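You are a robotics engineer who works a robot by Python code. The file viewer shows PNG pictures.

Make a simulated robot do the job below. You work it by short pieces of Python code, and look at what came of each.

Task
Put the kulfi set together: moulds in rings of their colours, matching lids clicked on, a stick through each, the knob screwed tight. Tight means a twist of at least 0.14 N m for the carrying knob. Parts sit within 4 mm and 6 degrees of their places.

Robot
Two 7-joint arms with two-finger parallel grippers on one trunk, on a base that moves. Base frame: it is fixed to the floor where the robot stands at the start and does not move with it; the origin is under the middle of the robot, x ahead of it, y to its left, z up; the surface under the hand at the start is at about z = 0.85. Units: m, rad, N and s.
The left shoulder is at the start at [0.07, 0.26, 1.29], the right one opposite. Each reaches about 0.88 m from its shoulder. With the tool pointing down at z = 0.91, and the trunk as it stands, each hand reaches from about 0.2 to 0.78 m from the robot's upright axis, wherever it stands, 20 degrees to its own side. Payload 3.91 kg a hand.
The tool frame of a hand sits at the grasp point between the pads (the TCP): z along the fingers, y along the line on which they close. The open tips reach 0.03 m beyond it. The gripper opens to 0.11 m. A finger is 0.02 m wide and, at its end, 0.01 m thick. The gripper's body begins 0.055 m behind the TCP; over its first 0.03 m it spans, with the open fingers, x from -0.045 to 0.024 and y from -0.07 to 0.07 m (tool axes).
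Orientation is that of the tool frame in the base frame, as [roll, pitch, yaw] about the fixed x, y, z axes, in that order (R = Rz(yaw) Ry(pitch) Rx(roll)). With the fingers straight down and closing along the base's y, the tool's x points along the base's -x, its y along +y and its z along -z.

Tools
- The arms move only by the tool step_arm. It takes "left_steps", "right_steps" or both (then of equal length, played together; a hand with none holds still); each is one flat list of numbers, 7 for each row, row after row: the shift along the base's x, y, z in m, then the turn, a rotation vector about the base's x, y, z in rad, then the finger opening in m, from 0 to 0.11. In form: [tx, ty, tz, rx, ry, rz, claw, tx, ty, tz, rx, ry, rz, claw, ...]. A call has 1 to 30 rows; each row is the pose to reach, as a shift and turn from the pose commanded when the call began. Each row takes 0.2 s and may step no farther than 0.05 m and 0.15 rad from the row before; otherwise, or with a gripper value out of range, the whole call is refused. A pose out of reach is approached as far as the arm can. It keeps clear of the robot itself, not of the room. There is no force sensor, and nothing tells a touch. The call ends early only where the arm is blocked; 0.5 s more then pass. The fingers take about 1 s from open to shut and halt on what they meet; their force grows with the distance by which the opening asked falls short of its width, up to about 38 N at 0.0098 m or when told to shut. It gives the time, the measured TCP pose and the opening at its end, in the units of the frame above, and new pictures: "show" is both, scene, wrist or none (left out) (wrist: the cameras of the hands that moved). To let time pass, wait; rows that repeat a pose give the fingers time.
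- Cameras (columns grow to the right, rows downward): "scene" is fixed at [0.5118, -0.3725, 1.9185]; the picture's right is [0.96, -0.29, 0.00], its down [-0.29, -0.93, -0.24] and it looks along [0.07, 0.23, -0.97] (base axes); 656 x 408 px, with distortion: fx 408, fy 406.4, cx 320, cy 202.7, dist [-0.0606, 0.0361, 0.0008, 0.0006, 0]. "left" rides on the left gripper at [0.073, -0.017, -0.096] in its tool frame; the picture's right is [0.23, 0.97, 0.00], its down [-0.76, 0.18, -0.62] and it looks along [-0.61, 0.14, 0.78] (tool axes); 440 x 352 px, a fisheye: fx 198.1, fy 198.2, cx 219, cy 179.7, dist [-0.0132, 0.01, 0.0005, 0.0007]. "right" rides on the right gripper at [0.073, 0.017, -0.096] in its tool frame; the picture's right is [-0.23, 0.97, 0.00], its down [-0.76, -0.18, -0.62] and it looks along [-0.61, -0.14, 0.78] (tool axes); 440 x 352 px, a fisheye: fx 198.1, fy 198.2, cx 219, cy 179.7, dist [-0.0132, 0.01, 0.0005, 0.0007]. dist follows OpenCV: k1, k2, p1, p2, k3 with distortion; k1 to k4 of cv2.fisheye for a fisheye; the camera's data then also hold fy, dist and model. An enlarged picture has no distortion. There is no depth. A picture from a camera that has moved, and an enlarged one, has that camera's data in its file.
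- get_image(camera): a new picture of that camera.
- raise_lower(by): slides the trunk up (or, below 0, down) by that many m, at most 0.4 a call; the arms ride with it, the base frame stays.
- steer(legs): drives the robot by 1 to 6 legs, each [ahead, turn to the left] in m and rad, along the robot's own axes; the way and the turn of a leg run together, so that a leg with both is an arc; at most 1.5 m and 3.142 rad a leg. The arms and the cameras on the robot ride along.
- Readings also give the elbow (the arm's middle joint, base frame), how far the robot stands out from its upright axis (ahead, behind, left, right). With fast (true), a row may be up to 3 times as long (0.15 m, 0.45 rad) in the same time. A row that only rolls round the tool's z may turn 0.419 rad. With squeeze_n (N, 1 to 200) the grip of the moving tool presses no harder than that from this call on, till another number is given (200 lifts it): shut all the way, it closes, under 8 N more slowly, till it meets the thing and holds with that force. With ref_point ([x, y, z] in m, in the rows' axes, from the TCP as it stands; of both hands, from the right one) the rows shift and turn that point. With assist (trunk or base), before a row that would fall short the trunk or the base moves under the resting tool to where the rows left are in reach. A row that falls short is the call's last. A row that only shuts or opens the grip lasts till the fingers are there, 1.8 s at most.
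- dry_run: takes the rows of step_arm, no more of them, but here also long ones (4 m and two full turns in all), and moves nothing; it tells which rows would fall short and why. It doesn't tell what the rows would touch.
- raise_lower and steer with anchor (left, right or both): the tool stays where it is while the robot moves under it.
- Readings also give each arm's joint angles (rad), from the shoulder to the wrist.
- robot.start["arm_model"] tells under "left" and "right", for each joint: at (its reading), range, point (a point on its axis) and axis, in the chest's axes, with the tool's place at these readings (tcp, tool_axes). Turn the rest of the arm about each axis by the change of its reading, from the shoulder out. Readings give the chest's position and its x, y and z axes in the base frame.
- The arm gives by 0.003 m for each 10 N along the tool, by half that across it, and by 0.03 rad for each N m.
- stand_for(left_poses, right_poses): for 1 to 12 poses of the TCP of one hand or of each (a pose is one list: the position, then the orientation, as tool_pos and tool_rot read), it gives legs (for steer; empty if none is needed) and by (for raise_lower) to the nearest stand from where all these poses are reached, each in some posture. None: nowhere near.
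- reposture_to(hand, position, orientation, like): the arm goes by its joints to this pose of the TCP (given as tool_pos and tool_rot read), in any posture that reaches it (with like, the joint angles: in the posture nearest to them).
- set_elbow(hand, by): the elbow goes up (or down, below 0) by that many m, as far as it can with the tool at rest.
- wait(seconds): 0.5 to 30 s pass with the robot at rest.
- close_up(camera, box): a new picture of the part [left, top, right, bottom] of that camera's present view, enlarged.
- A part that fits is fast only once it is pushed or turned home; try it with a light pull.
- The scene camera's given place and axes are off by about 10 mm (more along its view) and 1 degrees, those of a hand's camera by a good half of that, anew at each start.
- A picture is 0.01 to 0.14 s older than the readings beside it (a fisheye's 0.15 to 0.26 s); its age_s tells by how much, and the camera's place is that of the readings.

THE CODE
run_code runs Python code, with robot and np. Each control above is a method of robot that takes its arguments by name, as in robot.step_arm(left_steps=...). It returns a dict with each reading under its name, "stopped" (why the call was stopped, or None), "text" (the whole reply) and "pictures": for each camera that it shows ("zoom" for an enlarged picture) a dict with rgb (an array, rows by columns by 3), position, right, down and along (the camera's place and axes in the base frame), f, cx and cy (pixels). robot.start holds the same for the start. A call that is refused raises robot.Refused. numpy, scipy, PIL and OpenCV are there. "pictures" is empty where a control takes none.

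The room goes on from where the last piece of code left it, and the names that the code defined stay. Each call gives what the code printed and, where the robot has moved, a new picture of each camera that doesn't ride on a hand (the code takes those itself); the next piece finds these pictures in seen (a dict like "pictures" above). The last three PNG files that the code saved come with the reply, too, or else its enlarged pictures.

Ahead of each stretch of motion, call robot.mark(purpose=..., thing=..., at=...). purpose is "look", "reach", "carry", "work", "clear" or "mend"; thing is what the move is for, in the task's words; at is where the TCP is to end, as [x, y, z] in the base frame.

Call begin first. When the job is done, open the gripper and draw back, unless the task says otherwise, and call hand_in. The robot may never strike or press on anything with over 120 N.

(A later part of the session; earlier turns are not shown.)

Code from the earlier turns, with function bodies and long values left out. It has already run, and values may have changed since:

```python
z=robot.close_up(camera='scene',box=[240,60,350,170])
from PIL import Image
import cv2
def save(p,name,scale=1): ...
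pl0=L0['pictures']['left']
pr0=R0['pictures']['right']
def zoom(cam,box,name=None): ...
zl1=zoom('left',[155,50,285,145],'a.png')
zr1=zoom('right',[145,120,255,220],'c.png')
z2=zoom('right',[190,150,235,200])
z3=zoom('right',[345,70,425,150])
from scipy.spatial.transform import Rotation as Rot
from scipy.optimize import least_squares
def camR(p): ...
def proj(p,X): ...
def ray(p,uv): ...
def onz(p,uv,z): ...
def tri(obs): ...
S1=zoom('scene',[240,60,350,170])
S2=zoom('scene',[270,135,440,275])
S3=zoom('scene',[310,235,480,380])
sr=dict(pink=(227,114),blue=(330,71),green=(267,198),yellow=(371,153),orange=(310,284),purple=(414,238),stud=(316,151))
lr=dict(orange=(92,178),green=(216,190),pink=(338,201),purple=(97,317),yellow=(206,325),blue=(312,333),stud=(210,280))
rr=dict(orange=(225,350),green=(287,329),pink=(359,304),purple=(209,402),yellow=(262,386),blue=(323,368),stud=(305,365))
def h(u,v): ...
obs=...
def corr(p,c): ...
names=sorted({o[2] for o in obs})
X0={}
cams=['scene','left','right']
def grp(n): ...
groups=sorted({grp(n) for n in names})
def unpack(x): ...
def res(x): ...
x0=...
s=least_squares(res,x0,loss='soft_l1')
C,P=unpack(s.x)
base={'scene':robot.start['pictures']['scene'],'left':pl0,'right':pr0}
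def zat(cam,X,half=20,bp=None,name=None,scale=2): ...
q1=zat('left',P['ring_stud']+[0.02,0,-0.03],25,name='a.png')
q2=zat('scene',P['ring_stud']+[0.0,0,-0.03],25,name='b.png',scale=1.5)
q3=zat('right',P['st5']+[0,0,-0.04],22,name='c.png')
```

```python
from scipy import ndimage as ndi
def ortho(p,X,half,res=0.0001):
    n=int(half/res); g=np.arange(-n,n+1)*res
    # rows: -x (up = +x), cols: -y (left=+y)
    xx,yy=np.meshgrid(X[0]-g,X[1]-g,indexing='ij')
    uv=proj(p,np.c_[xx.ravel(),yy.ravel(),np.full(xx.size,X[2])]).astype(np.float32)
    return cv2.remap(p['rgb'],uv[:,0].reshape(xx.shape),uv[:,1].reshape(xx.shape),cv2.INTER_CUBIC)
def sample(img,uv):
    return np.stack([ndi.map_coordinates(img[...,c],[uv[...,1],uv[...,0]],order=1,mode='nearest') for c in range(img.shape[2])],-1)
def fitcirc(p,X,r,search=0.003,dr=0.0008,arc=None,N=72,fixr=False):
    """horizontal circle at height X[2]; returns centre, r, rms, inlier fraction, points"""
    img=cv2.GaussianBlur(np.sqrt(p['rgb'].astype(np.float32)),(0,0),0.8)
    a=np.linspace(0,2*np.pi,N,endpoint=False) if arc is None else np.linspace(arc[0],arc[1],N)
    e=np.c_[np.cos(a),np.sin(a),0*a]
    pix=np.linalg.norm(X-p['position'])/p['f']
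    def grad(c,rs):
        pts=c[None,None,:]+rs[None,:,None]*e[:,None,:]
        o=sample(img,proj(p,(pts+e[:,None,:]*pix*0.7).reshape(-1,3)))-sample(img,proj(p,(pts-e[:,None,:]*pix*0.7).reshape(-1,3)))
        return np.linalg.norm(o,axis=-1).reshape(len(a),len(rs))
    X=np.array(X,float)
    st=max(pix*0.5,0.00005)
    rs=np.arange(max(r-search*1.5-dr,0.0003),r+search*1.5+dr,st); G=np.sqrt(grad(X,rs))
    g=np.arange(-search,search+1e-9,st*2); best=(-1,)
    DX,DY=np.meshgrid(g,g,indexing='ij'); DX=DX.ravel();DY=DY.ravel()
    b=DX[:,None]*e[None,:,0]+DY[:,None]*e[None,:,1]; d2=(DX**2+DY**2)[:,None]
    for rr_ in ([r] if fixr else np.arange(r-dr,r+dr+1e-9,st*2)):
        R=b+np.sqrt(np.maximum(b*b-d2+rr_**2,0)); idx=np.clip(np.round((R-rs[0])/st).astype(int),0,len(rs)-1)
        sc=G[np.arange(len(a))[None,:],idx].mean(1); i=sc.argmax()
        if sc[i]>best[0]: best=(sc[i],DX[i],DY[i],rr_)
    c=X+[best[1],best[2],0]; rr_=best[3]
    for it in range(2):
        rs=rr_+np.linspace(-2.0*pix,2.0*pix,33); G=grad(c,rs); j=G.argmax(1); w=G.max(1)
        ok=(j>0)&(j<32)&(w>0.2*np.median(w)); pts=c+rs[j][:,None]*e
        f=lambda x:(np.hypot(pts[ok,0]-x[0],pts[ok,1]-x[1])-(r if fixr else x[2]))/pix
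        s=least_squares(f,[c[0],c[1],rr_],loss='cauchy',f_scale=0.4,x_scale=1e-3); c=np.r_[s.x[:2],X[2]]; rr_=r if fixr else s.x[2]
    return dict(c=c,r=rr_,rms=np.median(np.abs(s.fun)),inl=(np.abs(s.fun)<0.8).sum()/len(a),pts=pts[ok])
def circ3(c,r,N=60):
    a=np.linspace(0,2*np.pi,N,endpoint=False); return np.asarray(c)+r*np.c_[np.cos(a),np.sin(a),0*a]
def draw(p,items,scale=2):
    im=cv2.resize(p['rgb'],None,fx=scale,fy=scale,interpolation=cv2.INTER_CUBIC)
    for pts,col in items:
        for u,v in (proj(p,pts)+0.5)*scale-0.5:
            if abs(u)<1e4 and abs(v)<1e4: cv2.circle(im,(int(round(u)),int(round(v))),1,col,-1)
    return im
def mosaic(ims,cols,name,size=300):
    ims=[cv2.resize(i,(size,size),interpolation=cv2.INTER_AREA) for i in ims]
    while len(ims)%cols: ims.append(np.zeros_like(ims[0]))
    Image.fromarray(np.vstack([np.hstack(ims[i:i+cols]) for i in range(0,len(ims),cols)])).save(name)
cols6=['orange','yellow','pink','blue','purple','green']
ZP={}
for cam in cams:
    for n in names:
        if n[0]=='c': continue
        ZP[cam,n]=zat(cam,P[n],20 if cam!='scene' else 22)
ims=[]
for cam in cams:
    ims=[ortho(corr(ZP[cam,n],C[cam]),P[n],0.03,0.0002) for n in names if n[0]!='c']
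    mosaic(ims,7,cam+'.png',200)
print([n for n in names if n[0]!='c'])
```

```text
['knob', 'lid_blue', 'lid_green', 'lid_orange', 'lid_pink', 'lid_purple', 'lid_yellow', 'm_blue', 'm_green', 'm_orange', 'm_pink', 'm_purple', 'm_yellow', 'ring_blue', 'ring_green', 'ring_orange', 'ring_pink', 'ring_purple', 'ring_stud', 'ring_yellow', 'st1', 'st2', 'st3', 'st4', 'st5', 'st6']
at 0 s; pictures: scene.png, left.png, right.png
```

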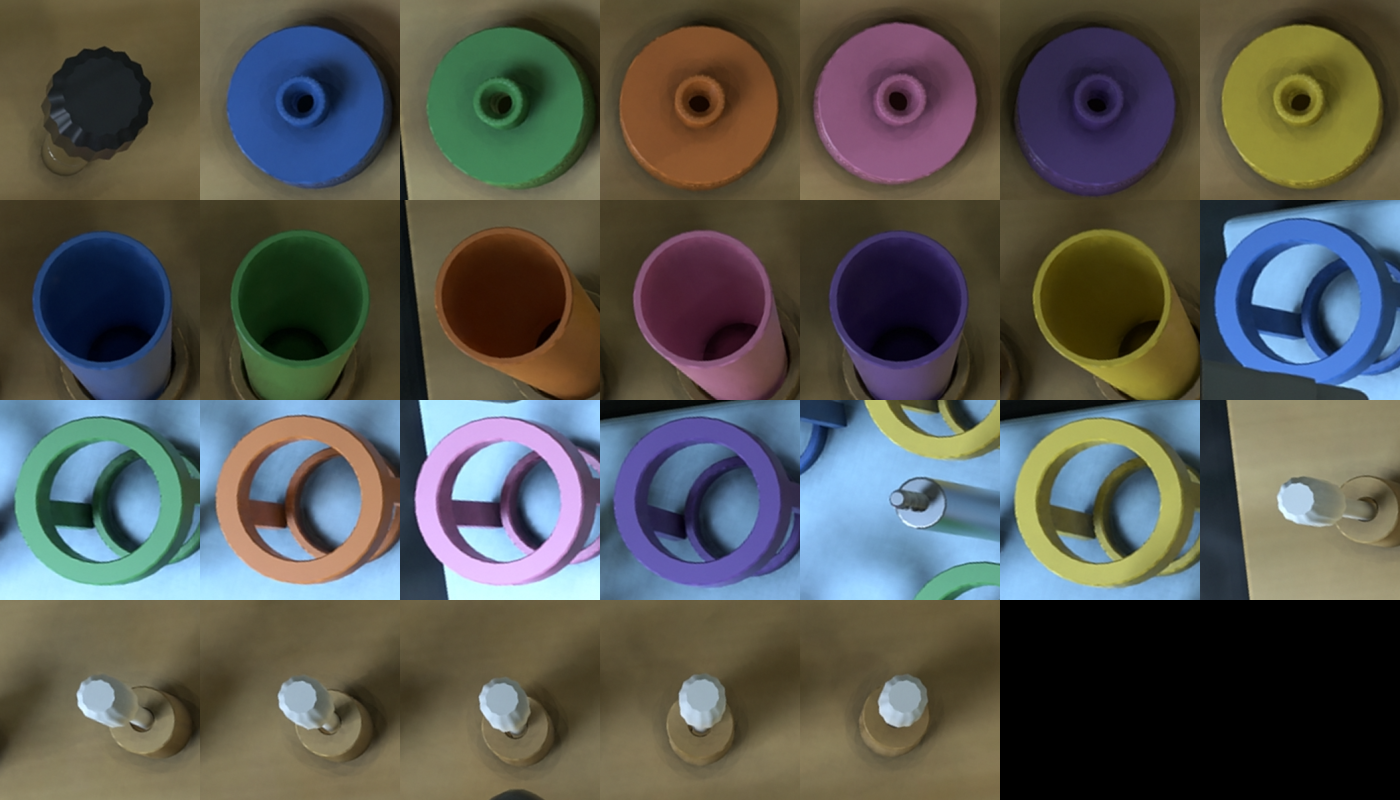

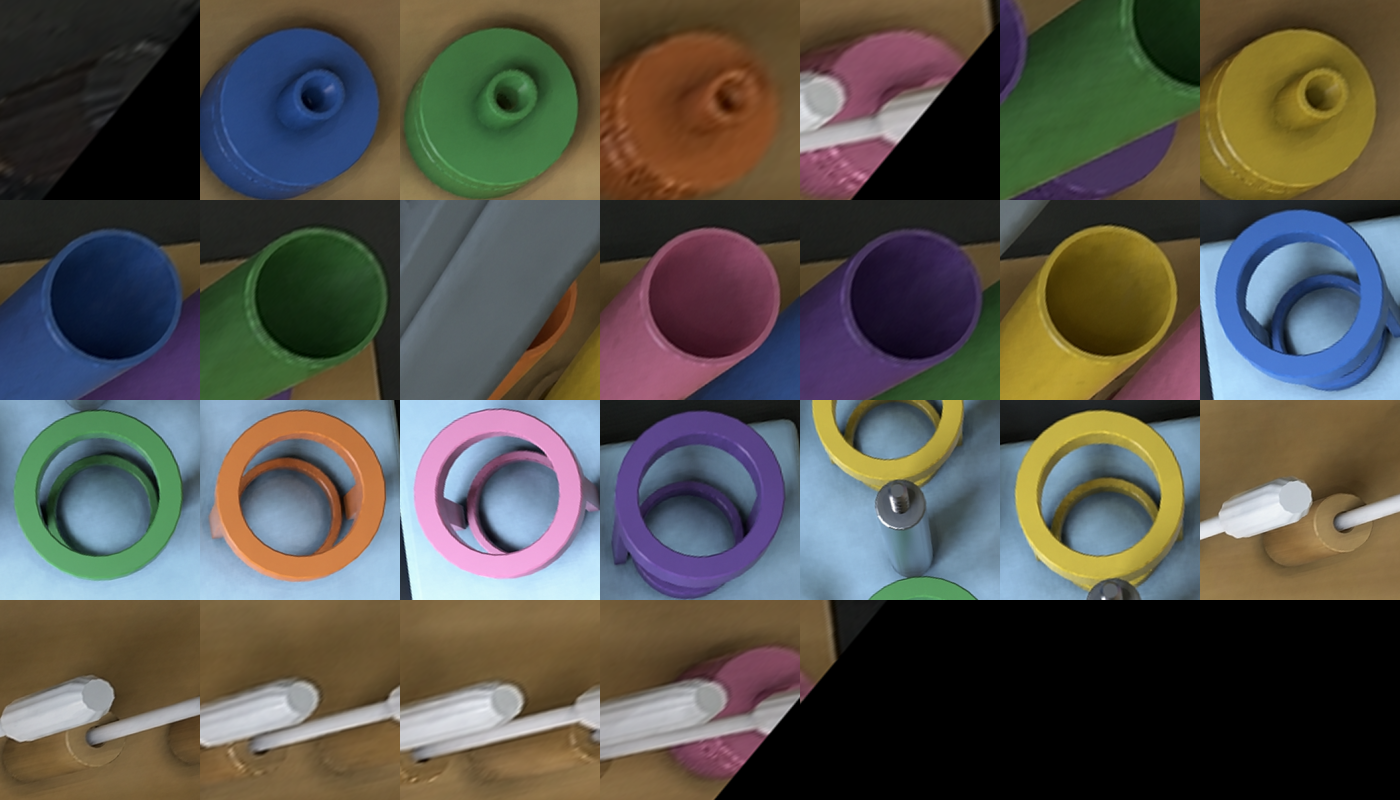

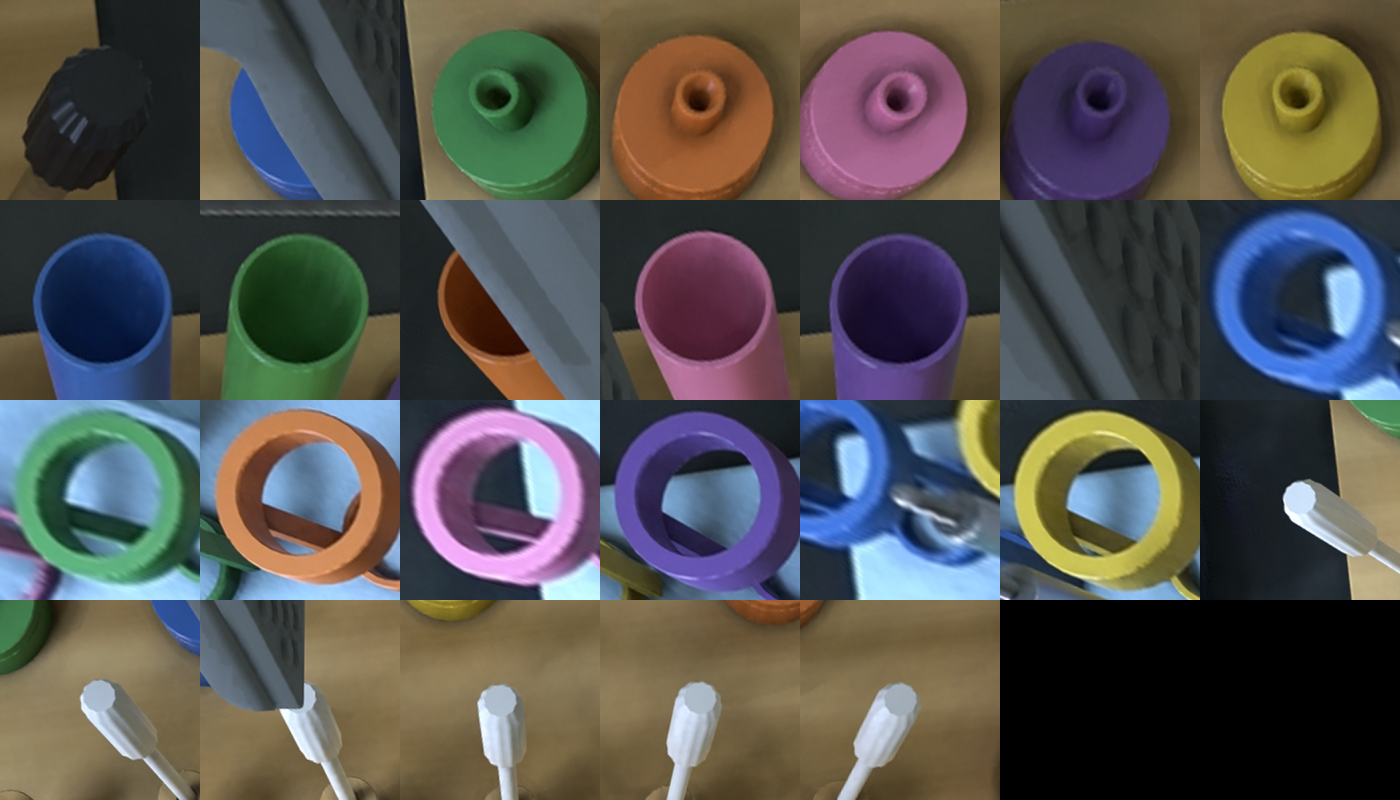

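```python
OB=[]  # observations: dict(cam,p,name,dir(in raw cam frame),ratio,sig)
def addobs(cam,p,pc,name,f,sig=1.0,view=0):
    uv=proj(pc,f['c'])[0]; d=np.linalg.norm(f['c']-pc['position'])
    OB.append(dict(cam=cam,p={k:v for k,v in p.items() if k!='rgb'},name=name,uv=uv,ratio=f['r']/d,sig=sig,view=view))
spec={}
for c in cols6:
    spec['ring_'+c]=(P['ring_'+c],0.0252); spec['m_'+c]=(P['m_'+c],0.0187); spec['lid_'+c]=(P['lid_'+c]-[0,0,0.007],0.0236)
for i in range(1,7): spec['st%d'%i]=(P['st%d'%i],0.0049)
spec['ring_stud']=(P['ring_stud']-[0,0,0.012],0.0075)
skip={('left','lid_pink'),('left','lid_purple'),('left','lid_orange'),('left','m_orange'),('left','st6'),('left','st5'),('left','st4'),('left','st3'),('right','lid_blue'),('right','m_orange'),('right','m_yellow'),('right','st3'),('right','ring_stud'),('right','ring_blue'),('right','ring_pink')}
for cam in cams:
    ims=[]
    for n,(X,r) in spec.items():
        if (cam,n) in skip: continue
        pc=corr(ZP[cam,n],C[cam])
        f=fitcirc(pc,X,r,search=0.004 if r>0.01 else 0.003,dr=0.0005)
        print(cam,n,f['c'],round(f['r']*1000,2),round(f['rms'],2),round(f['inl'],2))
        addobs(cam,ZP[cam,n],pc,n,f)
        o=ortho(pc,f['c'],0.03,0.0002)
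        for q in circ3([0,0,0],f['r'],24): cv2.circle(o,(int(round(150-q[1]/0.0002)),int(round(150-q[0]/0.0002))),2,(255,0,0),-1)
        ims.append(o)
    mosaic(ims,7,cam+'.png',200)
```

```text
scene ring_orange [0.5714 0.0502 0.9023] 25.11 0.25 0.67
scene m_orange [ 0.7623 -0.084   0.9323] 18.65 0.13 1.0
scene lid_orange [ 0.7225 -0.411   0.8622] 23.97 0.28 0.74
scene ring_yellow [0.6433 0.1364 0.9023] 25.15 0.19 0.78
scene m_yellow [ 0.7699 -0.1496  0.9323] 18.67 0.12 0.97
scene lid_yellow [ 0.7152 -0.2761  0.8622] 23.93 0.26 0.75
scene ring_pink [0.5493 0.1985 0.9023] 25.17 0.35 0.72
scene m_pink [ 0.7776 -0.2151  0.9323] 18.7 0.07 0.94
scene lid_pink [ 0.6403 -0.5285  0.8622] 24.0 0.27 0.75
scene ring_blue [0.6325 0.2107 0.9023] 25.13 0.26 0.71
scene m_blue [ 0.7852 -0.2806  0.9323] 18.68 0.13 0.93
scene lid_blue [ 0.6775 -0.1718  0.8622] 23.81 0.34 0.81
scene ring_purple [0.6545 0.0625 0.9023] 25.17 0.47 0.68
scene m_purple [ 0.7929 -0.3461  0.9323] 18.69 0.1 0.97
scene lid_purple [ 0.8312 -0.4822  0.8622] 23.98 0.19 0.83
scene ring_green [0.5603 0.1242 0.9023] 25.11 0.37 0.74
scene m_green [ 0.8005 -0.4116  0.9323] 18.7 0.14 0.96
scene lid_green [ 0.6709 -0.0805  0.8622] 23.75 0.35 0.72
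scene st1 [ 0.577  -0.1044  0.9568] 4.84 0.24 0.93
scene st2 [ 0.5883 -0.1726  0.9568] 4.83 0.24 0.96
scene st3 [ 0.5959 -0.2379  0.9568] 4.85 0.23 0.92
scene st4 [ 0.6035 -0.3034  0.9568] 4.85 0.25 0.94
scene st5 [ 0.6112 -0.3688  0.9568] 4.85 0.21 0.89
scene st6 [ 0.6152 -0.4316  0.9568] 4.86 0.24 0.96
scene ring_stud [0.602  0.1297 0.929 ] 7.75 0.42 0.74
left ring_orange [0.573  0.0495 0.9023] 25.47 0.2 0.68
left ring_yellow [0.6456 0.136  0.9023] 25.39 0.28 0.82
left m_yellow [ 0.7712 -0.1514  0.9323] 18.83 0.14 0.88
left lid_yellow [ 0.7162 -0.2821  0.8622] 24.26 0.15 1.0
left ring_pink [0.5517 0.1988 0.9023] 25.17 0.36 0.72
left m_pink [ 0.7785 -0.2177  0.9323] 18.8 0.13 0.75
left ring_blue [0.6349 0.2102 0.9023] 25.34 0.21 0.72
left m_blue [ 0.786  -0.284   0.9323] 18.84 0.11 0.67
left lid_blue [ 0.6788 -0.1763  0.8622] 24.26 0.17 0.96
left ring_purple [0.6563 0.0615 0.9023] 25.47 0.22 0.74
left m_purple [ 0.7945 -0.3508  0.9323] 19.69 0.3 0.78
left ring_green [0.5624 0.1241 0.9023] 25.42 0.17 0.75
left m_green [ 0.8018 -0.4177  0.9323] 19.82 0.25 0.93
left lid_green [ 0.6725 -0.0838  0.8622] 24.18 0.2 0.85
left st1 [ 0.5776 -0.1038  0.9568] 4.98 0.28 0.82
left st2 [ 0.5886 -0.1725  0.9568] 4.83 0.11 0.81
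left ring_stud [0.6038 0.1302 0.929 ] 7.93 0.16 0.82
right ring_orange [0.5732 0.0503 0.9023] 25.18 0.22 0.92
right lid_orange [ 0.7236 -0.411   0.8622] 23.97 0.26 0.9
right ring_yellow [0.6455 0.1366 0.9023] 25.28 0.13 0.94
right lid_yellow [ 0.7166 -0.2759  0.8622] 23.99 0.24 0.88
right m_pink [ 0.7775 -0.2154  0.9323] 18.61 0.13 0.88
right lid_pink [ 0.6407 -0.5283  0.8622] 23.99 0.14 0.94
right m_blue [ 0.7849 -0.2808  0.9323] 18.56 0.14 0.99
right ring_purple [0.6561 0.0623 0.9023] 25.29 0.27 0.94
right m_purple [ 0.7922 -0.3461  0.9323] 18.56 0.12 0.93
right lid_purple [ 0.8317 -0.4828  0.8622] 24.06 0.2 0.94
right ring_green [0.5621 0.1239 0.9023] 25.38 0.24 0.58
right m_green [ 0.7996 -0.4115  0.9323] 18.58 0.15 0.97
right lid_green [ 0.673  -0.0799  0.8622] 23.91 0.27 0.88
right st1 [ 0.5774 -0.1049  0.9568] 4.89 0.24 0.81
right st2 [ 0.5883 -0.1728  0.9568] 4.8 0.25 0.85
right st4 [ 0.6031 -0.3029  0.9568] 4.79 0.26 0.86
right st5 [ 0.6104 -0.3681  0.9568] 4.79 0.25 0.81
right st6 [ 0.6142 -0.4303  0.9568] 4.87 0.27 0.89
at 0 s; pictures: scene.png, left.png, right.png
```

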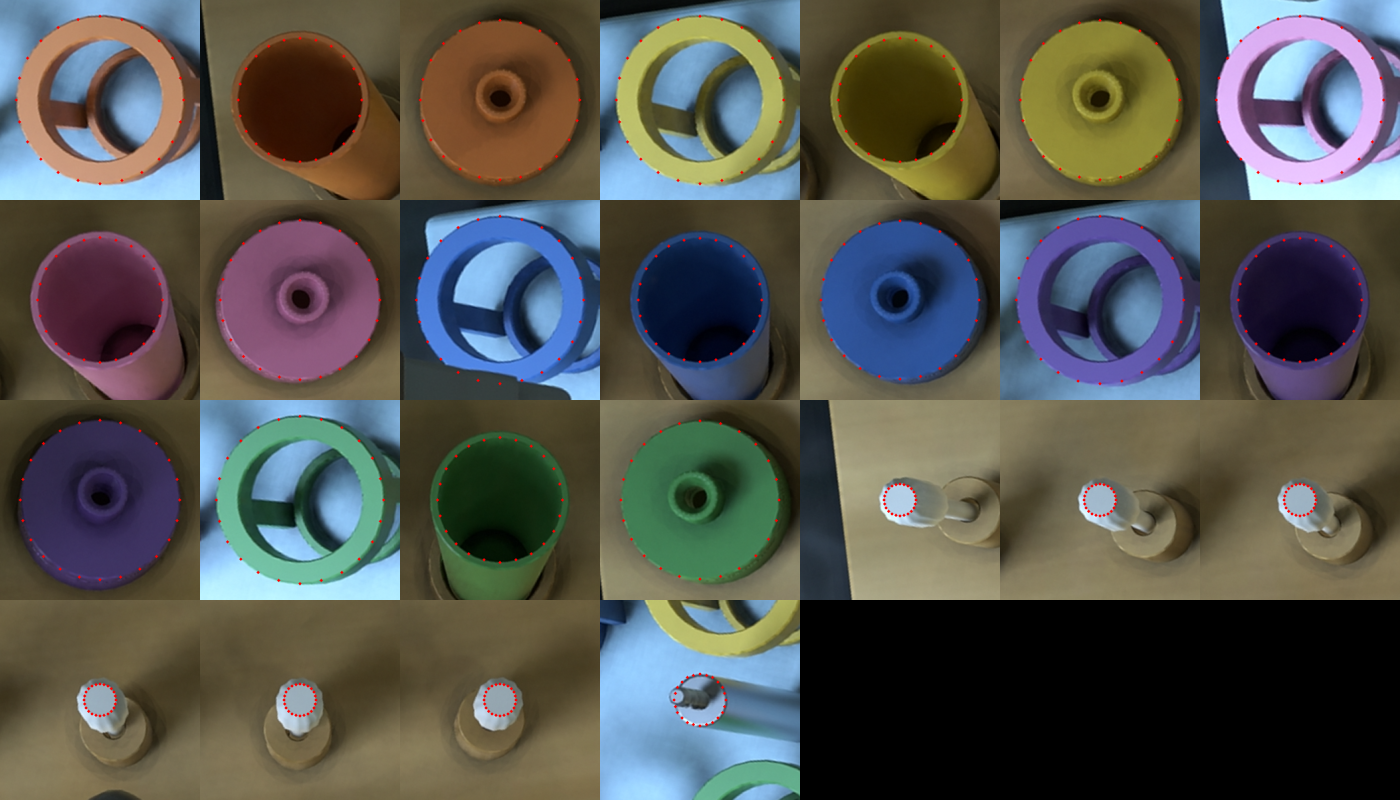

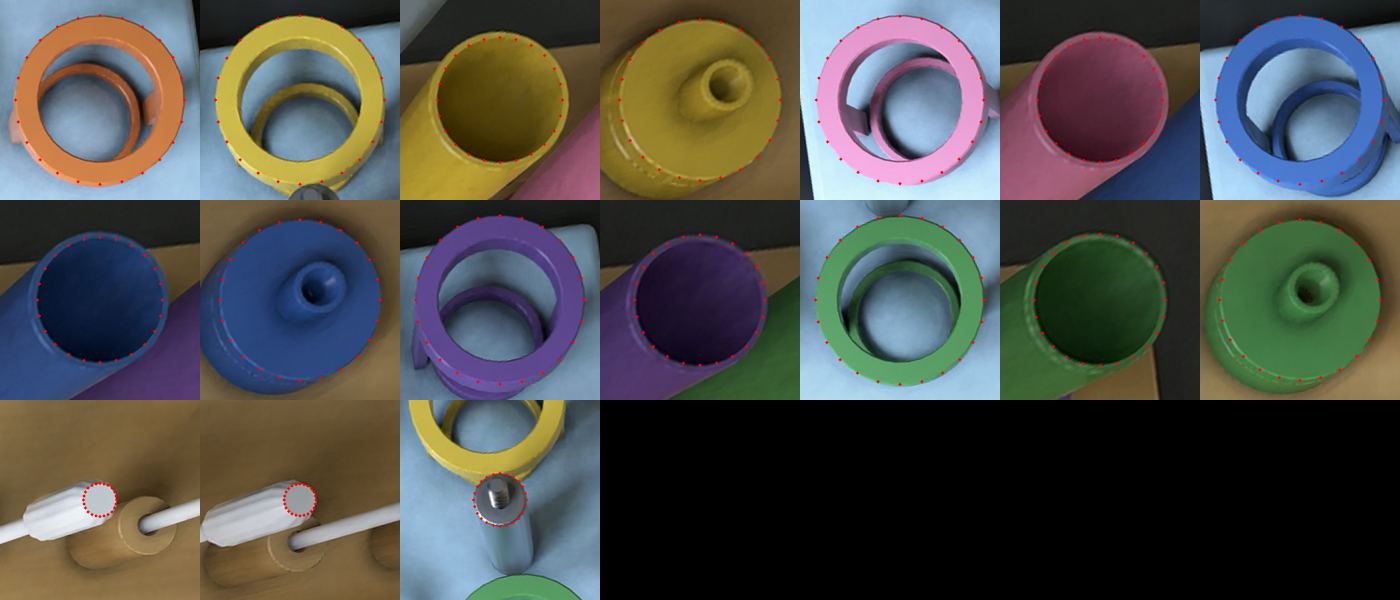

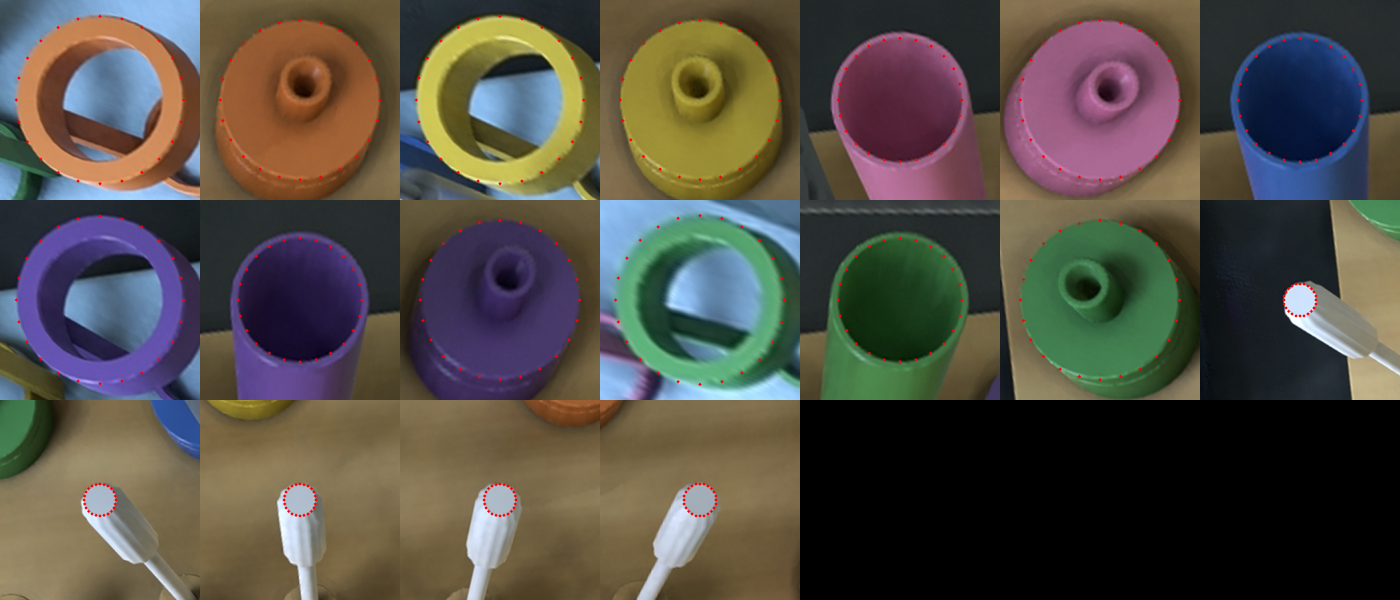

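```python
OB=[o for o in OB if not (o['cam']=='left' and o['name'] in('m_purple','m_green')) and not (o['cam']=='right' and o['name']=='ring_green')]
F={n:np.array(X,float) for n,(X,r) in spec.items()}
GR={}
def G_(n): return GR.get(n,grp(n))
RAD={G_(n):r for n,(X,r) in spec.items()}
VW={}
def corr2(p,cam,view=None):
    q=corr(p,C[cam])
    if view is not None and (cam,view) in VW: q=corr(q,VW[cam,view])
    return q
def BA(vs=(0.0008,0.0015),verbose=True,extra=None):
    global C,F,RAD,VW
    ns=sorted({o['name'] for o in OB}); gs=sorted({G_(n) for n in ns}); vw=sorted({(o['cam'],o['view']) for o in OB if o['cam']!='scene'},key=str)
    ig={g:i for i,g in enumerate(gs)}; i_n={n:i for i,n in enumerate(ns)}; iv={v:i for i,v in enumerate(vw)}
    x0=np.r_[np.concatenate([C[c] for c in cams]),[np.mean([F[n][2] for n in ns if G_(n)==g]) for g in gs],[RAD[g] for g in gs],np.concatenate([F[n][:2] for n in ns]),np.concatenate([VW.get(v,np.zeros(6)) for v in vw])]
    a=18;b=a+len(gs);c_=b+len(gs);d=c_+2*len(ns)
    ic=np.array([cams.index(o['cam']) for o in OB]); ivv=np.array([iv.get((o['cam'],o['view']),len(vw)) for o in OB]); inn=np.array([i_n[o['name']] for o in OB]); igg=np.array([ig[G_(o['name'])] for o in OB])
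    R0=np.array([camR(o['p']) for o in OB]); T0=np.array([o['p']['position'] for o in OB])
    D=np.array([camR(o['p']).T@ray(o['p'],o['uv']) for o in OB]); ratio=np.array([o['ratio'] for o in OB]); sig=np.array([o['sig'] for o in OB])
    def res(x):
        Cc=x[:18].reshape(3,6); V=np.vstack([x[d:].reshape(-1,6),np.zeros(6)])
        X=np.c_[x[c_:d].reshape(-1,2)[inn],x[a:b][igg]]
        q=np.einsum('nji,nj->ni',R0,X-T0)-Cc[ic,:3]; q=Rot.from_rotvec(Cc[:,3:])[ic].inv().apply(q)
        q=Rot.from_rotvec(V[:,3:])[ivv].inv().apply(q-V[ivv,:3])
        dist=np.linalg.norm(q,axis=1)
        e=(q-D*dist[:,None])/(0.00015*sig[:,None])
        er=(ratio*dist-x[b:c_][igg])/(0.0001*sig)
        r=[e.ravel(),er,Cc[0]/[.007,.007,.012,.012,.012,.012],(Cc[1:]/[.004,.004,.006,.007,.007,.007]).ravel(),(V[:-1]/([vs[0]]*3+[vs[1]]*3)).ravel()]
        if extra: r.append(extra(Cc))
        return np.concatenate(r)
    s=least_squares(res,x0,x_scale=1e-3); s=least_squares(res,s.x,loss='soft_l1',f_scale=2.5,x_scale=1e-3); x=s.x
    cov=np.sqrt(np.diag(np.linalg.pinv(s.jac.T@s.jac)))
    C={c:x[6*i:6*i+6] for i,c in enumerate(cams)}
    for n in ns: F[n]=np.r_[x[c_+2*i_n[n]:c_+2*i_n[n]+2],x[a+ig[G_(n)]]]
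    for g in gs: RAD[g]=x[b+ig[g]]
    VW={v:x[d+6*i:d+6*i+6] for v,i in iv.items()}
    e=np.linalg.norm(s.fun[:3*len(OB)].reshape(-1,3),axis=1)
    if verbose:
        for i,c in enumerate(cams): print(c,C[c],cov[6*i:6*i+6])
        print('rms',np.sqrt((e**2).mean()),[(OB[i]['cam'],OB[i]['view'],OB[i]['name'],round(e[i],1)) for i in np.argsort(-e)[:4]])
        print({g:(round(x[a+ig[g]],4),round(cov[a+ig[g]],4),round(RAD[g]*1000,2)) for g in gs})
    return s
s=BA()
for n in sorted(F): print(n,F[n])
down=[np.pi,0,np.pi]
poses=[list(F['lid_purple'][:2])+[0.88]+down,list(F['m_green'][:2])+[1.05]+down,list(F['m_orange'][:2])+[1.05]+down,list(F['ring_blue'][:2])+[1.1]+down,list(F['ring_pink'][:2])+[1.1]+down,list(F['ring_blue'][:2])+[0.93]+down,[0.72,-0.516,0.95]+down,list(F['st1'][:2])+[0.96]+down]
print(robot.stand_for(right_poses=[[float(v) for v in p] for p in poses])['text'])
```

```text
scene [ 0.0031 -0.0004 -0.0045 -0.0126  0.0112  0.0013] [0.0038 0.0032 0.0076 0.0018 0.0025 0.0044]
left [-0.0024 -0.0012  0.0011  0.0002  0.0043  0.0036] [0.0037 0.0029 0.0043 0.0027 0.0032 0.0037]
right [ 0.0025 -0.0008 -0.0032 -0.0009  0.0029 -0.    ] [0.0035 0.0029 0.004  0.0023 0.0032 0.0037]
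rms 0.4442385686647179 [('scene', 0, 'ring_purple', np.float64(0.8)), ('scene', 0, 'm_yellow', np.float64(0.8)), ('right', 0, 'ring_purple', np.float64(0.8)), ('scene', 0, 'lid_purple', np.float64(0.7))]
{'lid': (np.float64(0.8669), np.float64(0.0064), np.float64(23.81)), 'm': (np.float64(0.934), np.float64(0.0058), np.float64(18.62)), 'ring': (np.float64(0.9051), np.float64(0.0061), np.float64(25.11)), 'ring_stud': (np.float64(0.9301), np.float64(0.0059), np.float64(7.81)), 'st': (np.float64(0.9569), np.float64(0.0056), np.float64(4.85))}
lid_blue [ 0.6777 -0.1714  0.8669]
lid_green [ 0.6716 -0.0806  0.8669]
lid_orange [ 0.7213 -0.4093  0.8669]
lid_pink [ 0.6389 -0.5257  0.8669]
lid_purple [ 0.8288 -0.4808  0.8669]
lid_yellow [ 0.7146 -0.2752  0.8669]
m_blue [ 0.7849 -0.2798  0.934 ]
m_green [ 0.7995 -0.4105  0.934 ]
m_orange [ 0.763  -0.0838  0.934 ]
m_pink [ 0.7776 -0.2145  0.934 ]
m_purple [ 0.7922 -0.3452  0.934 ]
m_yellow [ 0.7703 -0.1491  0.934 ]
ring_blue [0.6349 0.2099 0.9051]
ring_green [0.5628 0.1242 0.9051]
ring_orange [0.5734 0.0504 0.9051]
ring_pink [0.5521 0.1982 0.9051]
ring_purple [0.6561 0.0623 0.9051]
ring_stud [0.6043 0.1303 0.9301]
ring_yellow [0.6455 0.1361 0.9051]
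st1 [ 0.5783 -0.1027  0.9569]
st2 [ 0.5892 -0.1709  0.9569]
st3 [ 0.5965 -0.2361  0.9569]
st4 [ 0.6038 -0.3015  0.9569]
st5 [ 0.6111 -0.3669  0.9569]
st6 [ 0.6148 -0.4295  0.9569]
legs: [[0.0, -1.107], [0.1677, 0.0], [0.0, 2.154]]
by: 0.0
at 0 s; pictures: scene
```

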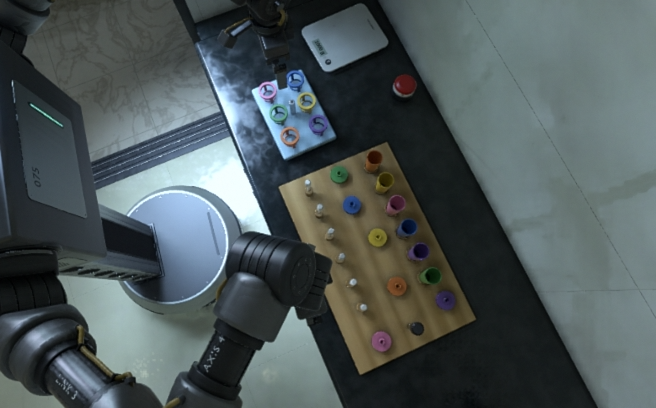

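```python
sc=corr(base['scene'],C['scene'])
for uv in [(197,43),(225,118),(258,205),(341,400)]: print('edge',onz(sc,uv,0.85))
for uv in [(242,235),(180,186),(130,290),(190,313)]: print('base',onz(sc,uv,0.25))
for uv in [(404,84),(303,30),(328,71),(388,45),(363,4)]: print('things',onz(sc,uv,0.87))
AM=robot.start['arm_model']
def fk(side,q,full=False):
    m=AM[side]; T=np.eye(4); axes=[];pts=[]
    for i in range(7):
        a=np.array(m['axis'][i]);a=a/np.linalg.norm(a); p=np.array(m['point'][i])
        axes.append(T[:3,:3]@a); pts.append(T[:3,:3]@p+T[:3,3])
        R=Rot.from_rotvec(a*(q[i]-m['at'][i])).as_matrix(); M=np.eye(4); M[:3,:3]=R; M[:3,3]=p-R@p; T=T@M
    R=T[:3,:3]@np.array(m['tool_axes']).T; t=T[:3,:3]@m['tcp']+T[:3,3]
    return (t,R,np.array(pts),np.array(axes)) if full else (t,R)
def Rdown(yaw): return Rot.from_euler('z',yaw)*Rot.from_euler('xyz',[np.pi,0,np.pi])
def ik(side,X,R,basep=(0,0,0),q0=None,cz=1.29):
    m=AM[side]; Rb=Rot.from_euler('z',basep[2]); t=Rb.inv().apply(np.array(X)-[basep[0],basep[1],cz]); Rt=Rb.inv()*R
    q0=np.array(m['at'] if q0 is None else q0); lo,hi=np.array(m['range']).T
    def f(q):
        a,b=fk(side,q); return np.r_[(a-t)*1000,(Rot.from_matrix(b)*Rt.inv()).as_rotvec()*300,(q-q0)*0.3]
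    s=least_squares(f,np.clip(q0,lo+0.006,hi-0.006),bounds=(lo+0.005,hi-0.005)); return s.x,np.linalg.norm(s.fun[:6])
tg=dict(lidpur=[.829,-.481,.885],mg=[.8,-.41,1.03],mo=[.763,-.084,1.03],mo2=[.763,-.084,.94],rb=[.635,.21,1.1],rb2=[.635,.21,.95],rp=[.552,.198,1.1],ro=[.573,.05,.95],knob=[.72,-.516,.95],st1=[.578,-.1,.96],st6=[.615,-.43,.96],lg=[.67,-.08,.885])
for bp in [(0,0,0),(0.1,0,0),(0.13,0,0.1),(0.12,0.01,0.25),(0.1,0.02,0.45)]:
    print(bp,{k:(round(e,0),round(q[3],2)) for k,X in tg.items() for q,e in [ik('right',X,Rdown(bp[2]),bp)]})
```

```text
edge [0.3936 0.4446 0.85  ]
edge [0.4153 0.1796 0.85  ]
edge [ 0.4383 -0.0948  0.85  ]
edge [ 0.5007 -0.6295  0.85  ]
base [ 0.2984 -0.0423  0.25  ]
base [0.0987 0.2406 0.25  ]
base [-0.195  -0.1264  0.25  ]
base [ 0.0181 -0.2854  0.25  ]
things [0.9338 0.1222 0.87  ]
things [0.7077 0.3787 0.87  ]
things [0.7372 0.2253 0.87  ]
things [0.9332 0.257  0.87  ]
things [0.9089 0.4145 0.87  ]
(0, 0, 0) {'lidpur': (np.float64(124.0), np.float64(0.24)), 'mg': (np.float64(77.0), np.float64(0.36)), 'mo': (np.float64(53.0), np.float64(0.43)), 'mo2': (np.float64(60.0), np.float64(0.36)), 'rb': (np.float64(102.0), np.float64(0.85)), 'rb2': (np.float64(107.0), np.float64(0.7)), 'rp': (np.float64(62.0), np.float64(0.96)), 'ro': (np.float64(0.0), np.float64(0.92)), 'knob': (np.float64(45.0), np.float64(0.32)), 'st1': (np.float64(0.0), np.float64(1.34)), 'st6': (np.float64(0.0), np.float64(1.14)), 'lg': (np.float64(2.0), np.float64(0.38))}
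(0.1, 0, 0) {'lidpur': (np.float64(50.0), np.float64(0.28)), 'mg': (np.float64(5.0), np.float64(0.44)), 'mo': (np.float64(0.0), np.float64(0.82)), 'mo2': (np.float64(0.0), np.float64(0.71)), 'rb': (np.float64(65.0), np.float64(0.98)), 'rb2': (np.float64(68.0), np.float64(0.84)), 'rp': (np.float64(50.0), np.float64(1.07)), 'ro': (np.float64(13.0), np.float64(1.31)), 'knob': (np.float64(0.0), np.float64(0.88)), 'st1': (np.float64(12.0), np.float64(1.72)), 'st6': (np.float64(0.0), np.float64(1.64)), 'lg': (np.float64(0.0), np.float64(1.22))}
(0.13, 0, 0.1) {'lidpur': (np.float64(11.0), np.float64(0.3)), 'mg': (np.float64(0.0), np.float64(1.02)), 'mo': (np.float64(0.0), np.float64(1.22)), 'mo2': (np.float64(0.0), np.float64(1.13)), 'rb': (np.float64(26.0), np.float64(0.99)), 'rb2': (np.float64(30.0), np.float64(0.82)), 'rp': (np.float64(38.0), np.float64(1.1)), 'ro': (np.float64(36.0), np.float64(1.49)), 'knob': (np.float64(0.0), np.float64(1.2)), 'st1': (np.float64(30.0), np.float64(1.91)), 'st6': (np.float64(0.0), np.float64(1.85)), 'lg': (np.float64(0.0), np.float64(1.52))}
(0.12, 0.01, 0.25) {'lidpur': (np.float64(0.0), np.float64(0.43)), 'mg': (np.float64(0.0), np.float64(1.14)), 'mo': (np.float64(0.0), np.float64(1.42)), 'mo2': (np.float64(0.0), np.float64(1.34)), 'rb': (np.float64(0.0), np.float64(1.1)), 'rb2': (np.float64(0.0), np.float64(1.01)), 'rp': (np.float64(34.0), np.float64(1.24)), 'ro': (np.float64(31.0), np.float64(1.71)), 'knob': (np.float64(0.0), np.float64(1.25)), 'st1': (np.float64(17.0), np.float64(2.1)), 'st6': (np.float64(0.0), np.float64(1.89)), 'lg': (np.float64(0.0), np.float64(1.67))}
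(0.1, 0.02, 0.45) {'lidpur': (np.float64(0.0), np.float64(0.56)), 'mg': (np.float64(0.0), np.float64(1.16)), 'mo': (np.float64(0.0), np.float64(1.6)), 'mo2': (np.float64(0.0), np.float64(1.52)), 'rb': (np.float64(0.0), np.float64(1.41)), 'rb2': (np.float64(0.0), np.float64(1.32)), 'rp': (np.float64(30.0), np.float64(1.57)), 'ro': (np.float64(16.0), np.float64(1.97)), 'knob': (np.float64(0.0), np.float64(1.18)), 'st1': (np.float64(0.0), np.float64(2.3)), 'st6': (np.float64(0.0), np.float64(1.86)), 'lg': (np.float64(0.0), np.float64(1.82))}
at 0 s; pictures: none, as the robot has not moved
```

```python
a=zoom('scene',[130,0,400,130],'a.png')
b=zoom('left',[300,30,440,260]); save(b,'b.png',1.5)
c=zoom('scene',[205,0,305,95]); save(c,'c.png',1.5)
```

```text
at 0 s; pictures: a.png, b.png, c.png
```

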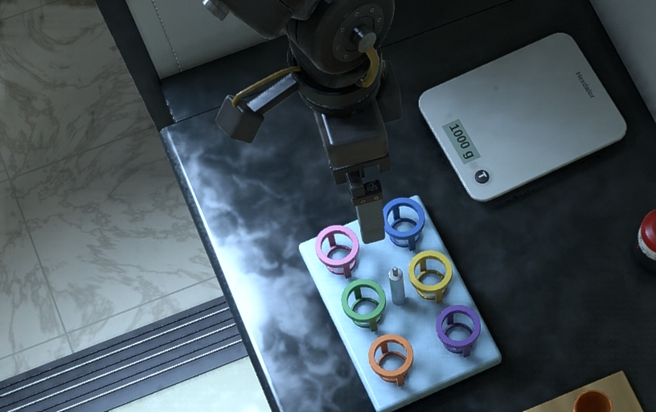

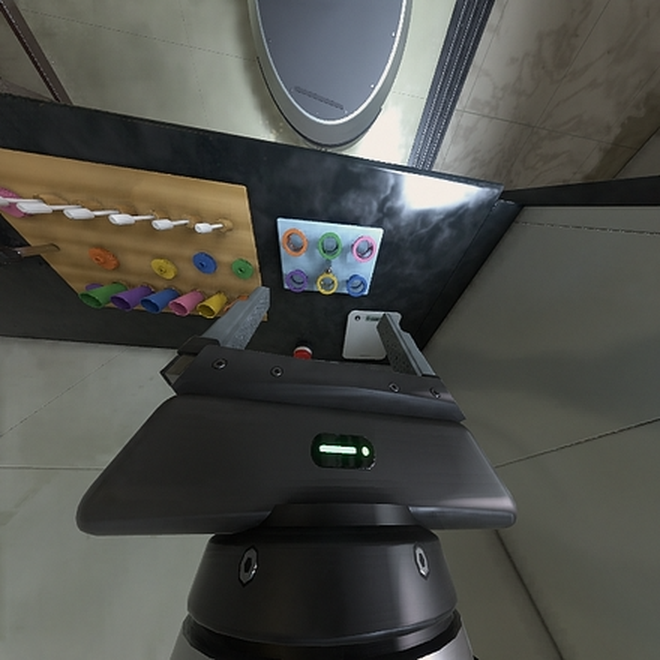

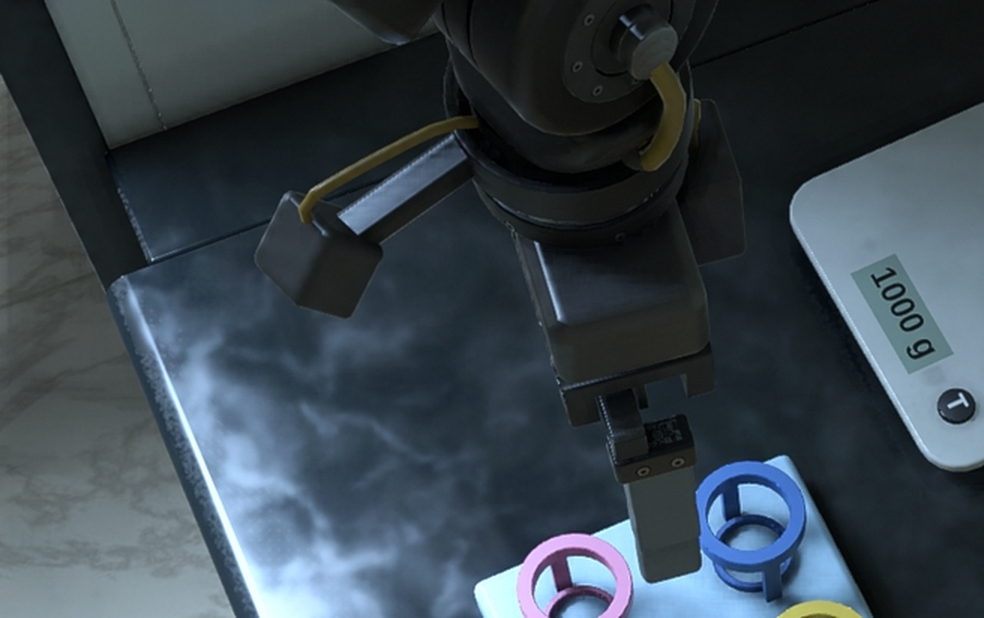

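```python
import time
def fkv(side,Q):
    m=AM[side]; n=len(Q); R=np.tile(np.eye(3),(n,1,1)); t=np.zeros((n,3)); A=[];Pp=[]
    for i in range(7):
        a=np.array(m['axis'][i]);a=a/np.linalg.norm(a); p=np.array(m['point'][i])
        A.append(R@a); Pp.append(R@p+t)
        K=np.array([[0,-a[2],a[1]],[a[2],0,-a[0]],[-a[1],a[0],0]]); d=(Q[:,i]-m['at'][i])[:,None,None]
        Ri=np.eye(3)+np.sin(d)*K+(1-np.cos(d))*(K@K)
        t=t+np.einsum('nij,nj->ni',R,p-Ri@p); R=R@Ri
    return R@np.array(m['tcp'])+t, R@np.array(m['tool_axes']).T, np.stack(Pp,1), np.stack(A,1)
def ikv(side,T,Z,Q0,margin=0.03,iters=60):
    m=AM[side]; lo,hi=np.array(m['range']).T; lo=lo+margin; hi=hi-margin; Q=np.clip(Q0.copy(),lo,hi)
    for it in range(iters):
        t,R,Pp,A=fkv(side,Q); z=R[:,:,2]
        e=np.c_[T-t,0.3*(Z-z)]
        J=np.concatenate([np.cross(A,t[:,None]-Pp),0.3*np.cross(A,z[:,None])],2).transpose(0,2,1)
        for k in range(2):
            dq=np.einsum('nji,nj->ni',J,np.linalg.solve(J@J.transpose(0,2,1)+4e-4*np.eye(6),e[...,None])[...,0])
            blk=((Q<=lo+1e-6)&(dq<0))|((Q>=hi-1e-6)&(dq>0)); J=J*(~blk)[:,None,:]
        dq*=np.minimum(1,0.3/(np.abs(dq).max(1,keepdims=True)+1e-9)); Q=np.clip(Q+dq,lo,hi)
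    return Q,np.linalg.norm(e,axis=1)
# reach map of right arm in chest frame, tool down
xs=np.arange(0.1,0.86,0.03); ys=np.arange(0.35,-0.95,-0.04)
t0=time.time()
for dz in (-0.40,-0.33,-0.22):
    T=np.array([[x,y,dz] for x in xs for y in ys]); Q0=np.tile(AM['right']['at'],(len(T),1))
    Q,e=ikv('right',T,np.tile([0,0,-1.],(len(T),1)),Q0)
    ok=(e<0.001).reshape(len(xs),len(ys))
    print('dz',dz,' y from 0.35 step -0.04')
    for i in range(len(xs))[::-1]: print('%.2f '%xs[i]+''.join('#' if o else '.' for o in ok[i]))
print(time.time()-t0)
```

```text
dz -0.4  y from 0.35 step -0.04
0.85 .................................
0.82 .................................
0.79 .................................
0.76 .................................
0.73 .................................
0.70 .................................
0.67 ...........##########............
0.64 .........##############..........
0.61 .........###############.........
0.58 ........#################........
0.55 .......###################.......
0.52 .......####################......
0.49 ......######################.....
0.46 ......######################.....
0.43 ......#######################....
0.40 ......########################...
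0.37 ......########################...
0.34 ......#########################..
0.31 ......#########################..
0.28 .......########################..
0.25 .......######.....##############.
0.22 ........####.......#############.
0.19 .........###........############.
0.16 ....................############.
0.13 .....................###########.
0.10 .....................###########.
dz -0.33  y from 0.35 step -0.04
0.85 .................................
0.82 .................................
0.79 .................................
0.76 .................................
0.73 .................................
0.70 .............#####...............
0.67 ..........###########............
0.64 .........##############..........
0.61 ........################.........
0.58 .......##################........
0.55 .......###################.......
0.52 ......#####################......
0.49 ......######################.....
0.46 ......######################.....
0.43 ......#######################....
0.40 ......########################...
0.37 ......########################...
0.34 ......########################...
0.31 ......########....#############..
0.28 .......#####........###########..
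0.25 .......####.........######.#####.
0.22 ........###..........###...#####.
0.19 ......................#....#####.
0.16 ......................#....######
0.13 ......................#.......###
0.10 ..............................###
dz -0.22  y from 0.35 step -0.04
0.85 .................................
0.82 .................................
0.79 .................................
0.76 .................................
0.73 .................................
0.70 .............#####...............
0.67 ..........###########............
0.64 .........##############..........
0.61 ........################.........
0.58 .......##################........
0.55 .......###################.......
0.52 ......#####################......
0.49 ......######################.....
0.46 ......######################.....
0.43 ......#######################....
0.40 ......###################.###....
0.37 ......################......#....
0.34 ......#######......##............
0.31 ......######........#............
0.28 .......####.............###......
0.25 .......###...............###.....
0.22 ........##...............###.#...
0.19 ..........................###....
0.16 ..........................#####..
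0.13 ............................###..
0.10 ...............................##
0.986630916595459
at 0 s; pictures: none, as the robot has not moved
```

```python
TG=np.array([[.829,-.481,.885],[.829,-.481,1.0],[.8,-.41,1.03],[.763,-.084,1.03],[.763,-.084,.94],[.635,.21,1.1],[.635,.21,.95],[.552,.198,1.1],[.552,.198,.95],[.573,.05,1.1],[.573,.05,.95],[.72,-.516,1.1],[.578,-.1,1.08],[.615,-.43,1.08],[.639,-.526,.885],[.67,-.08,.885]])
nrm=np.array([np.cos(0.1),np.sin(0.1)]); edge=np.array([0.4383,-0.0948])@nrm
out=[]
cand=[(bx,by,h_,cz) for h_ in np.arange(0,1.1,0.1) for by in np.arange(-0.12,0.17,0.04) for bx in (0.04,0.07,0.10,0.125) for cz in (1.29,1.38) if edge-np.array([bx,by])@nrm>0.295]
T=np.concatenate([Rot.from_euler('z',-h_).apply(TG-[bx,by,cz]) for bx,by,h_,cz in cand])
oks=[]
for mg in (0.03,0.12,0.2):
    AM['right']['range'][3][0]=0.35
    Q,e=ikv('right',T,np.tile([0,0,-1.],(len(T),1)),np.tile(AM['right']['at'],(len(T),1)),margin=mg,iters=40)
    AM['right']['range'][3][0]=0.03491
    ok=(e<0.001).reshape(len(cand),-1); oks.append(ok)
    print(mg,[tuple(np.round(c,2).tolist()) for c,o in zip(cand,ok) if o.all()])
```

```text
0.03 [(0.1, -0.04, 0.4, 1.38), (0.12, -0.04, 0.4, 1.38), (0.12, 0.0, 0.4, 1.38), (0.12, -0.04, 0.5, 1.38), (0.1, -0.12, 0.6, 1.38), (0.1, -0.08, 0.6, 1.38), (0.12, -0.04, 0.6, 1.38), (0.07, -0.12, 0.7, 1.38), (0.04, -0.08, 0.7, 1.29), (0.07, -0.08, 0.8, 1.38), (0.04, -0.12, 0.9, 1.38), (0.04, -0.08, 0.9, 1.38)]
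0.12 [(0.1, -0.12, 0.6, 1.38), (0.12, -0.12, 0.6, 1.38), (0.04, -0.12, 0.9, 1.38)]
0.2 []
at 0 s; pictures: none, as the robot has not moved
```

```python
rng=np.random.default_rng(0)
def margins(bp,side='right',TG=TG,seeds=8):
    bx,by,h_,cz=bp; T=Rot.from_euler('z',-h_).apply(TG-[bx,by,cz]); best=np.full(len(T),-1.0); BQ=np.zeros((len(T),7))
    TT=np.repeat(T,seeds,0); Q=np.array(AM[side]['at'])+rng.normal(0,0.35,(len(TT),7)); Q[:,3]=np.clip(Q[:,3],0.8,2.3)
    for mg in (0.0,0.05,0.1,0.15,0.2,0.3):
        Q2,e=ikv(side,TT,np.tile([0,0,-1.],(len(TT),1)),Q,margin=mg,iters=60); ok=(e<0.001); Q[ok]=Q2[ok]
        ok=ok.reshape(len(T),seeds)
        for i in range(len(T)):
            if ok[i].any(): best[i]=mg; BQ[i]=Q2.reshape(len(T),seeds,7)[i,ok[i].argmax()]
    return best,BQ
for bp in [(0.125,0,0.3,1.36),(0.125,0,0.4,1.29),(0.125,0,0.4,1.36),(0.125,0,0.4,1.42),(0.125,0,0.5,1.36),(0.12,-0.04,0.5,1.36),(0.1,-0.1,0.6,1.36),(0.125,-0.1,0.6,1.36),(0.125,-0.06,0.6,1.36)]:
    b,Q=margins(bp); print(bp,b,'elbow',Q[:,3].min().round(2),Q[:,3].max().round(2))
b,Q=margins((0.125,0,0.4,1.36)); print(np.c_[TG,Q].round(2))
```

```text
(0.125, 0, 0.3, 1.36) [0.05 0.3  0.3  0.3  0.3  0.15 0.15 0.2  0.2  0.3  0.3  0.1  0.2  0.   0.3  0.3 ] elbow 0.27 2.29
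(0.125, 0, 0.4, 1.29) [0.3  0.2  0.15 0.3  0.3  0.3  0.3  0.3  0.3  0.3  0.3  0.3  0.05 0.3  0.3  0.3 ] elbow 0.73 2.44
(0.125, 0, 0.4, 1.36) [0.3 0.3 0.3 0.3 0.3 0.3 0.3 0.3 0.3 0.3 0.3 0.3 0.1 0.3 0.3 0.3] elbow 0.45 2.38
(0.125, 0, 0.4, 1.42) [-1.    0.3   0.3   0.3   0.3   0.3   0.2   0.3   0.3   0.3   0.3   0.15  0.2   0.3   0.3   0.3 ] elbow 0.0 2.3
(0.125, 0, 0.5, 1.36) [0.3 0.3 0.2 0.3 0.3 0.3 0.3 0.3 0.3 0.3 0.3 0.3 0.  0.3 0.3 0.3] elbow 0.65 2.49
(0.12, -0.04, 0.5, 1.36) [0.3 0.3 0.2 0.3 0.3 0.3 0.3 0.3 0.3 0.3 0.3 0.3 0.1 0.3 0.3 0.3] elbow 0.79 2.4
(0.1, -0.1, 0.6, 1.36) [0.3  0.3  0.2  0.3  0.3  0.3  0.2  0.3  0.3  0.3  0.3  0.3  0.15 0.2  0.3  0.3 ] elbow 0.88 2.32
(0.125, -0.1, 0.6, 1.36) [0.3  0.3  0.2  0.3  0.3  0.3  0.2  0.3  0.3  0.3  0.3  0.3  0.1  0.15 0.3  0.3 ] elbow 0.91 2.39
(0.125, -0.06, 0.6, 1.36) [0.3 0.3 0.2 0.3 0.3 0.3 0.3 0.3 0.3 0.3 0.3 0.3 0.  0.2 0.3 0.3] elbow 0.97 2.47
[[ 0.83 -0.48  0.88  1.2   0.87 -2.27  0.45 -0.76  0.68  2.6 ]
 [ 0.83 -0.48  1.    1.6   1.06 -2.27  0.81 -1.07  0.45  2.57]
 [ 0.8  -0.41  1.03  1.81  1.16 -2.27  1.26 -1.14  0.23  2.68]
 [ 0.76 -0.08  1.03  1.8   0.6  -2.27  1.6  -1.    0.17  2.02]
 [ 0.76 -0.08  0.94  1.6   0.55 -2.27  1.45 -0.89  0.1   2.7 ]
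 [ 0.64  0.21  1.1   1.82 -0.07 -2.02  1.35 -1.16  0.34  2.7 ]
 [ 0.64  0.21  0.95  1.46 -0.1  -1.98  1.09 -1.17  0.08  2.7 ]
 [ 0.55  0.2   1.1   1.92 -0.1  -2.06  1.68 -1.01  0.29  2.22]
 [ 0.55  0.2   0.95  1.47 -0.09 -1.98  1.44 -1.17 -0.05  2.7 ]
 [ 0.57  0.05  1.1   2.05  0.2  -2.26  2.12 -0.85  0.13  2.42]
 [ 0.57  0.05  0.95  1.51  0.28 -2.05  1.89 -1.11 -0.21  2.31]
 [ 0.72 -0.52  1.1  -0.37  1.85 -0.06  1.46 -1.16  0.3   2.38]
 [ 0.58 -0.1   1.08  1.92  0.68 -2.16  2.38 -1.13 -0.07  2.73]
 [ 0.62 -0.43  1.08  0.3   1.81 -0.65  2.06 -1.17  0.05  2.7 ]
 [ 0.64 -0.53  0.88  1.37  1.48 -2.27  1.45 -0.68  0.08  2.07]
 [ 0.67 -0.08  0.88  1.46  0.58 -2.22  1.69 -0.87 -0.18  2.23]]
at 0 s; pictures: none, as the robot has not moved
```

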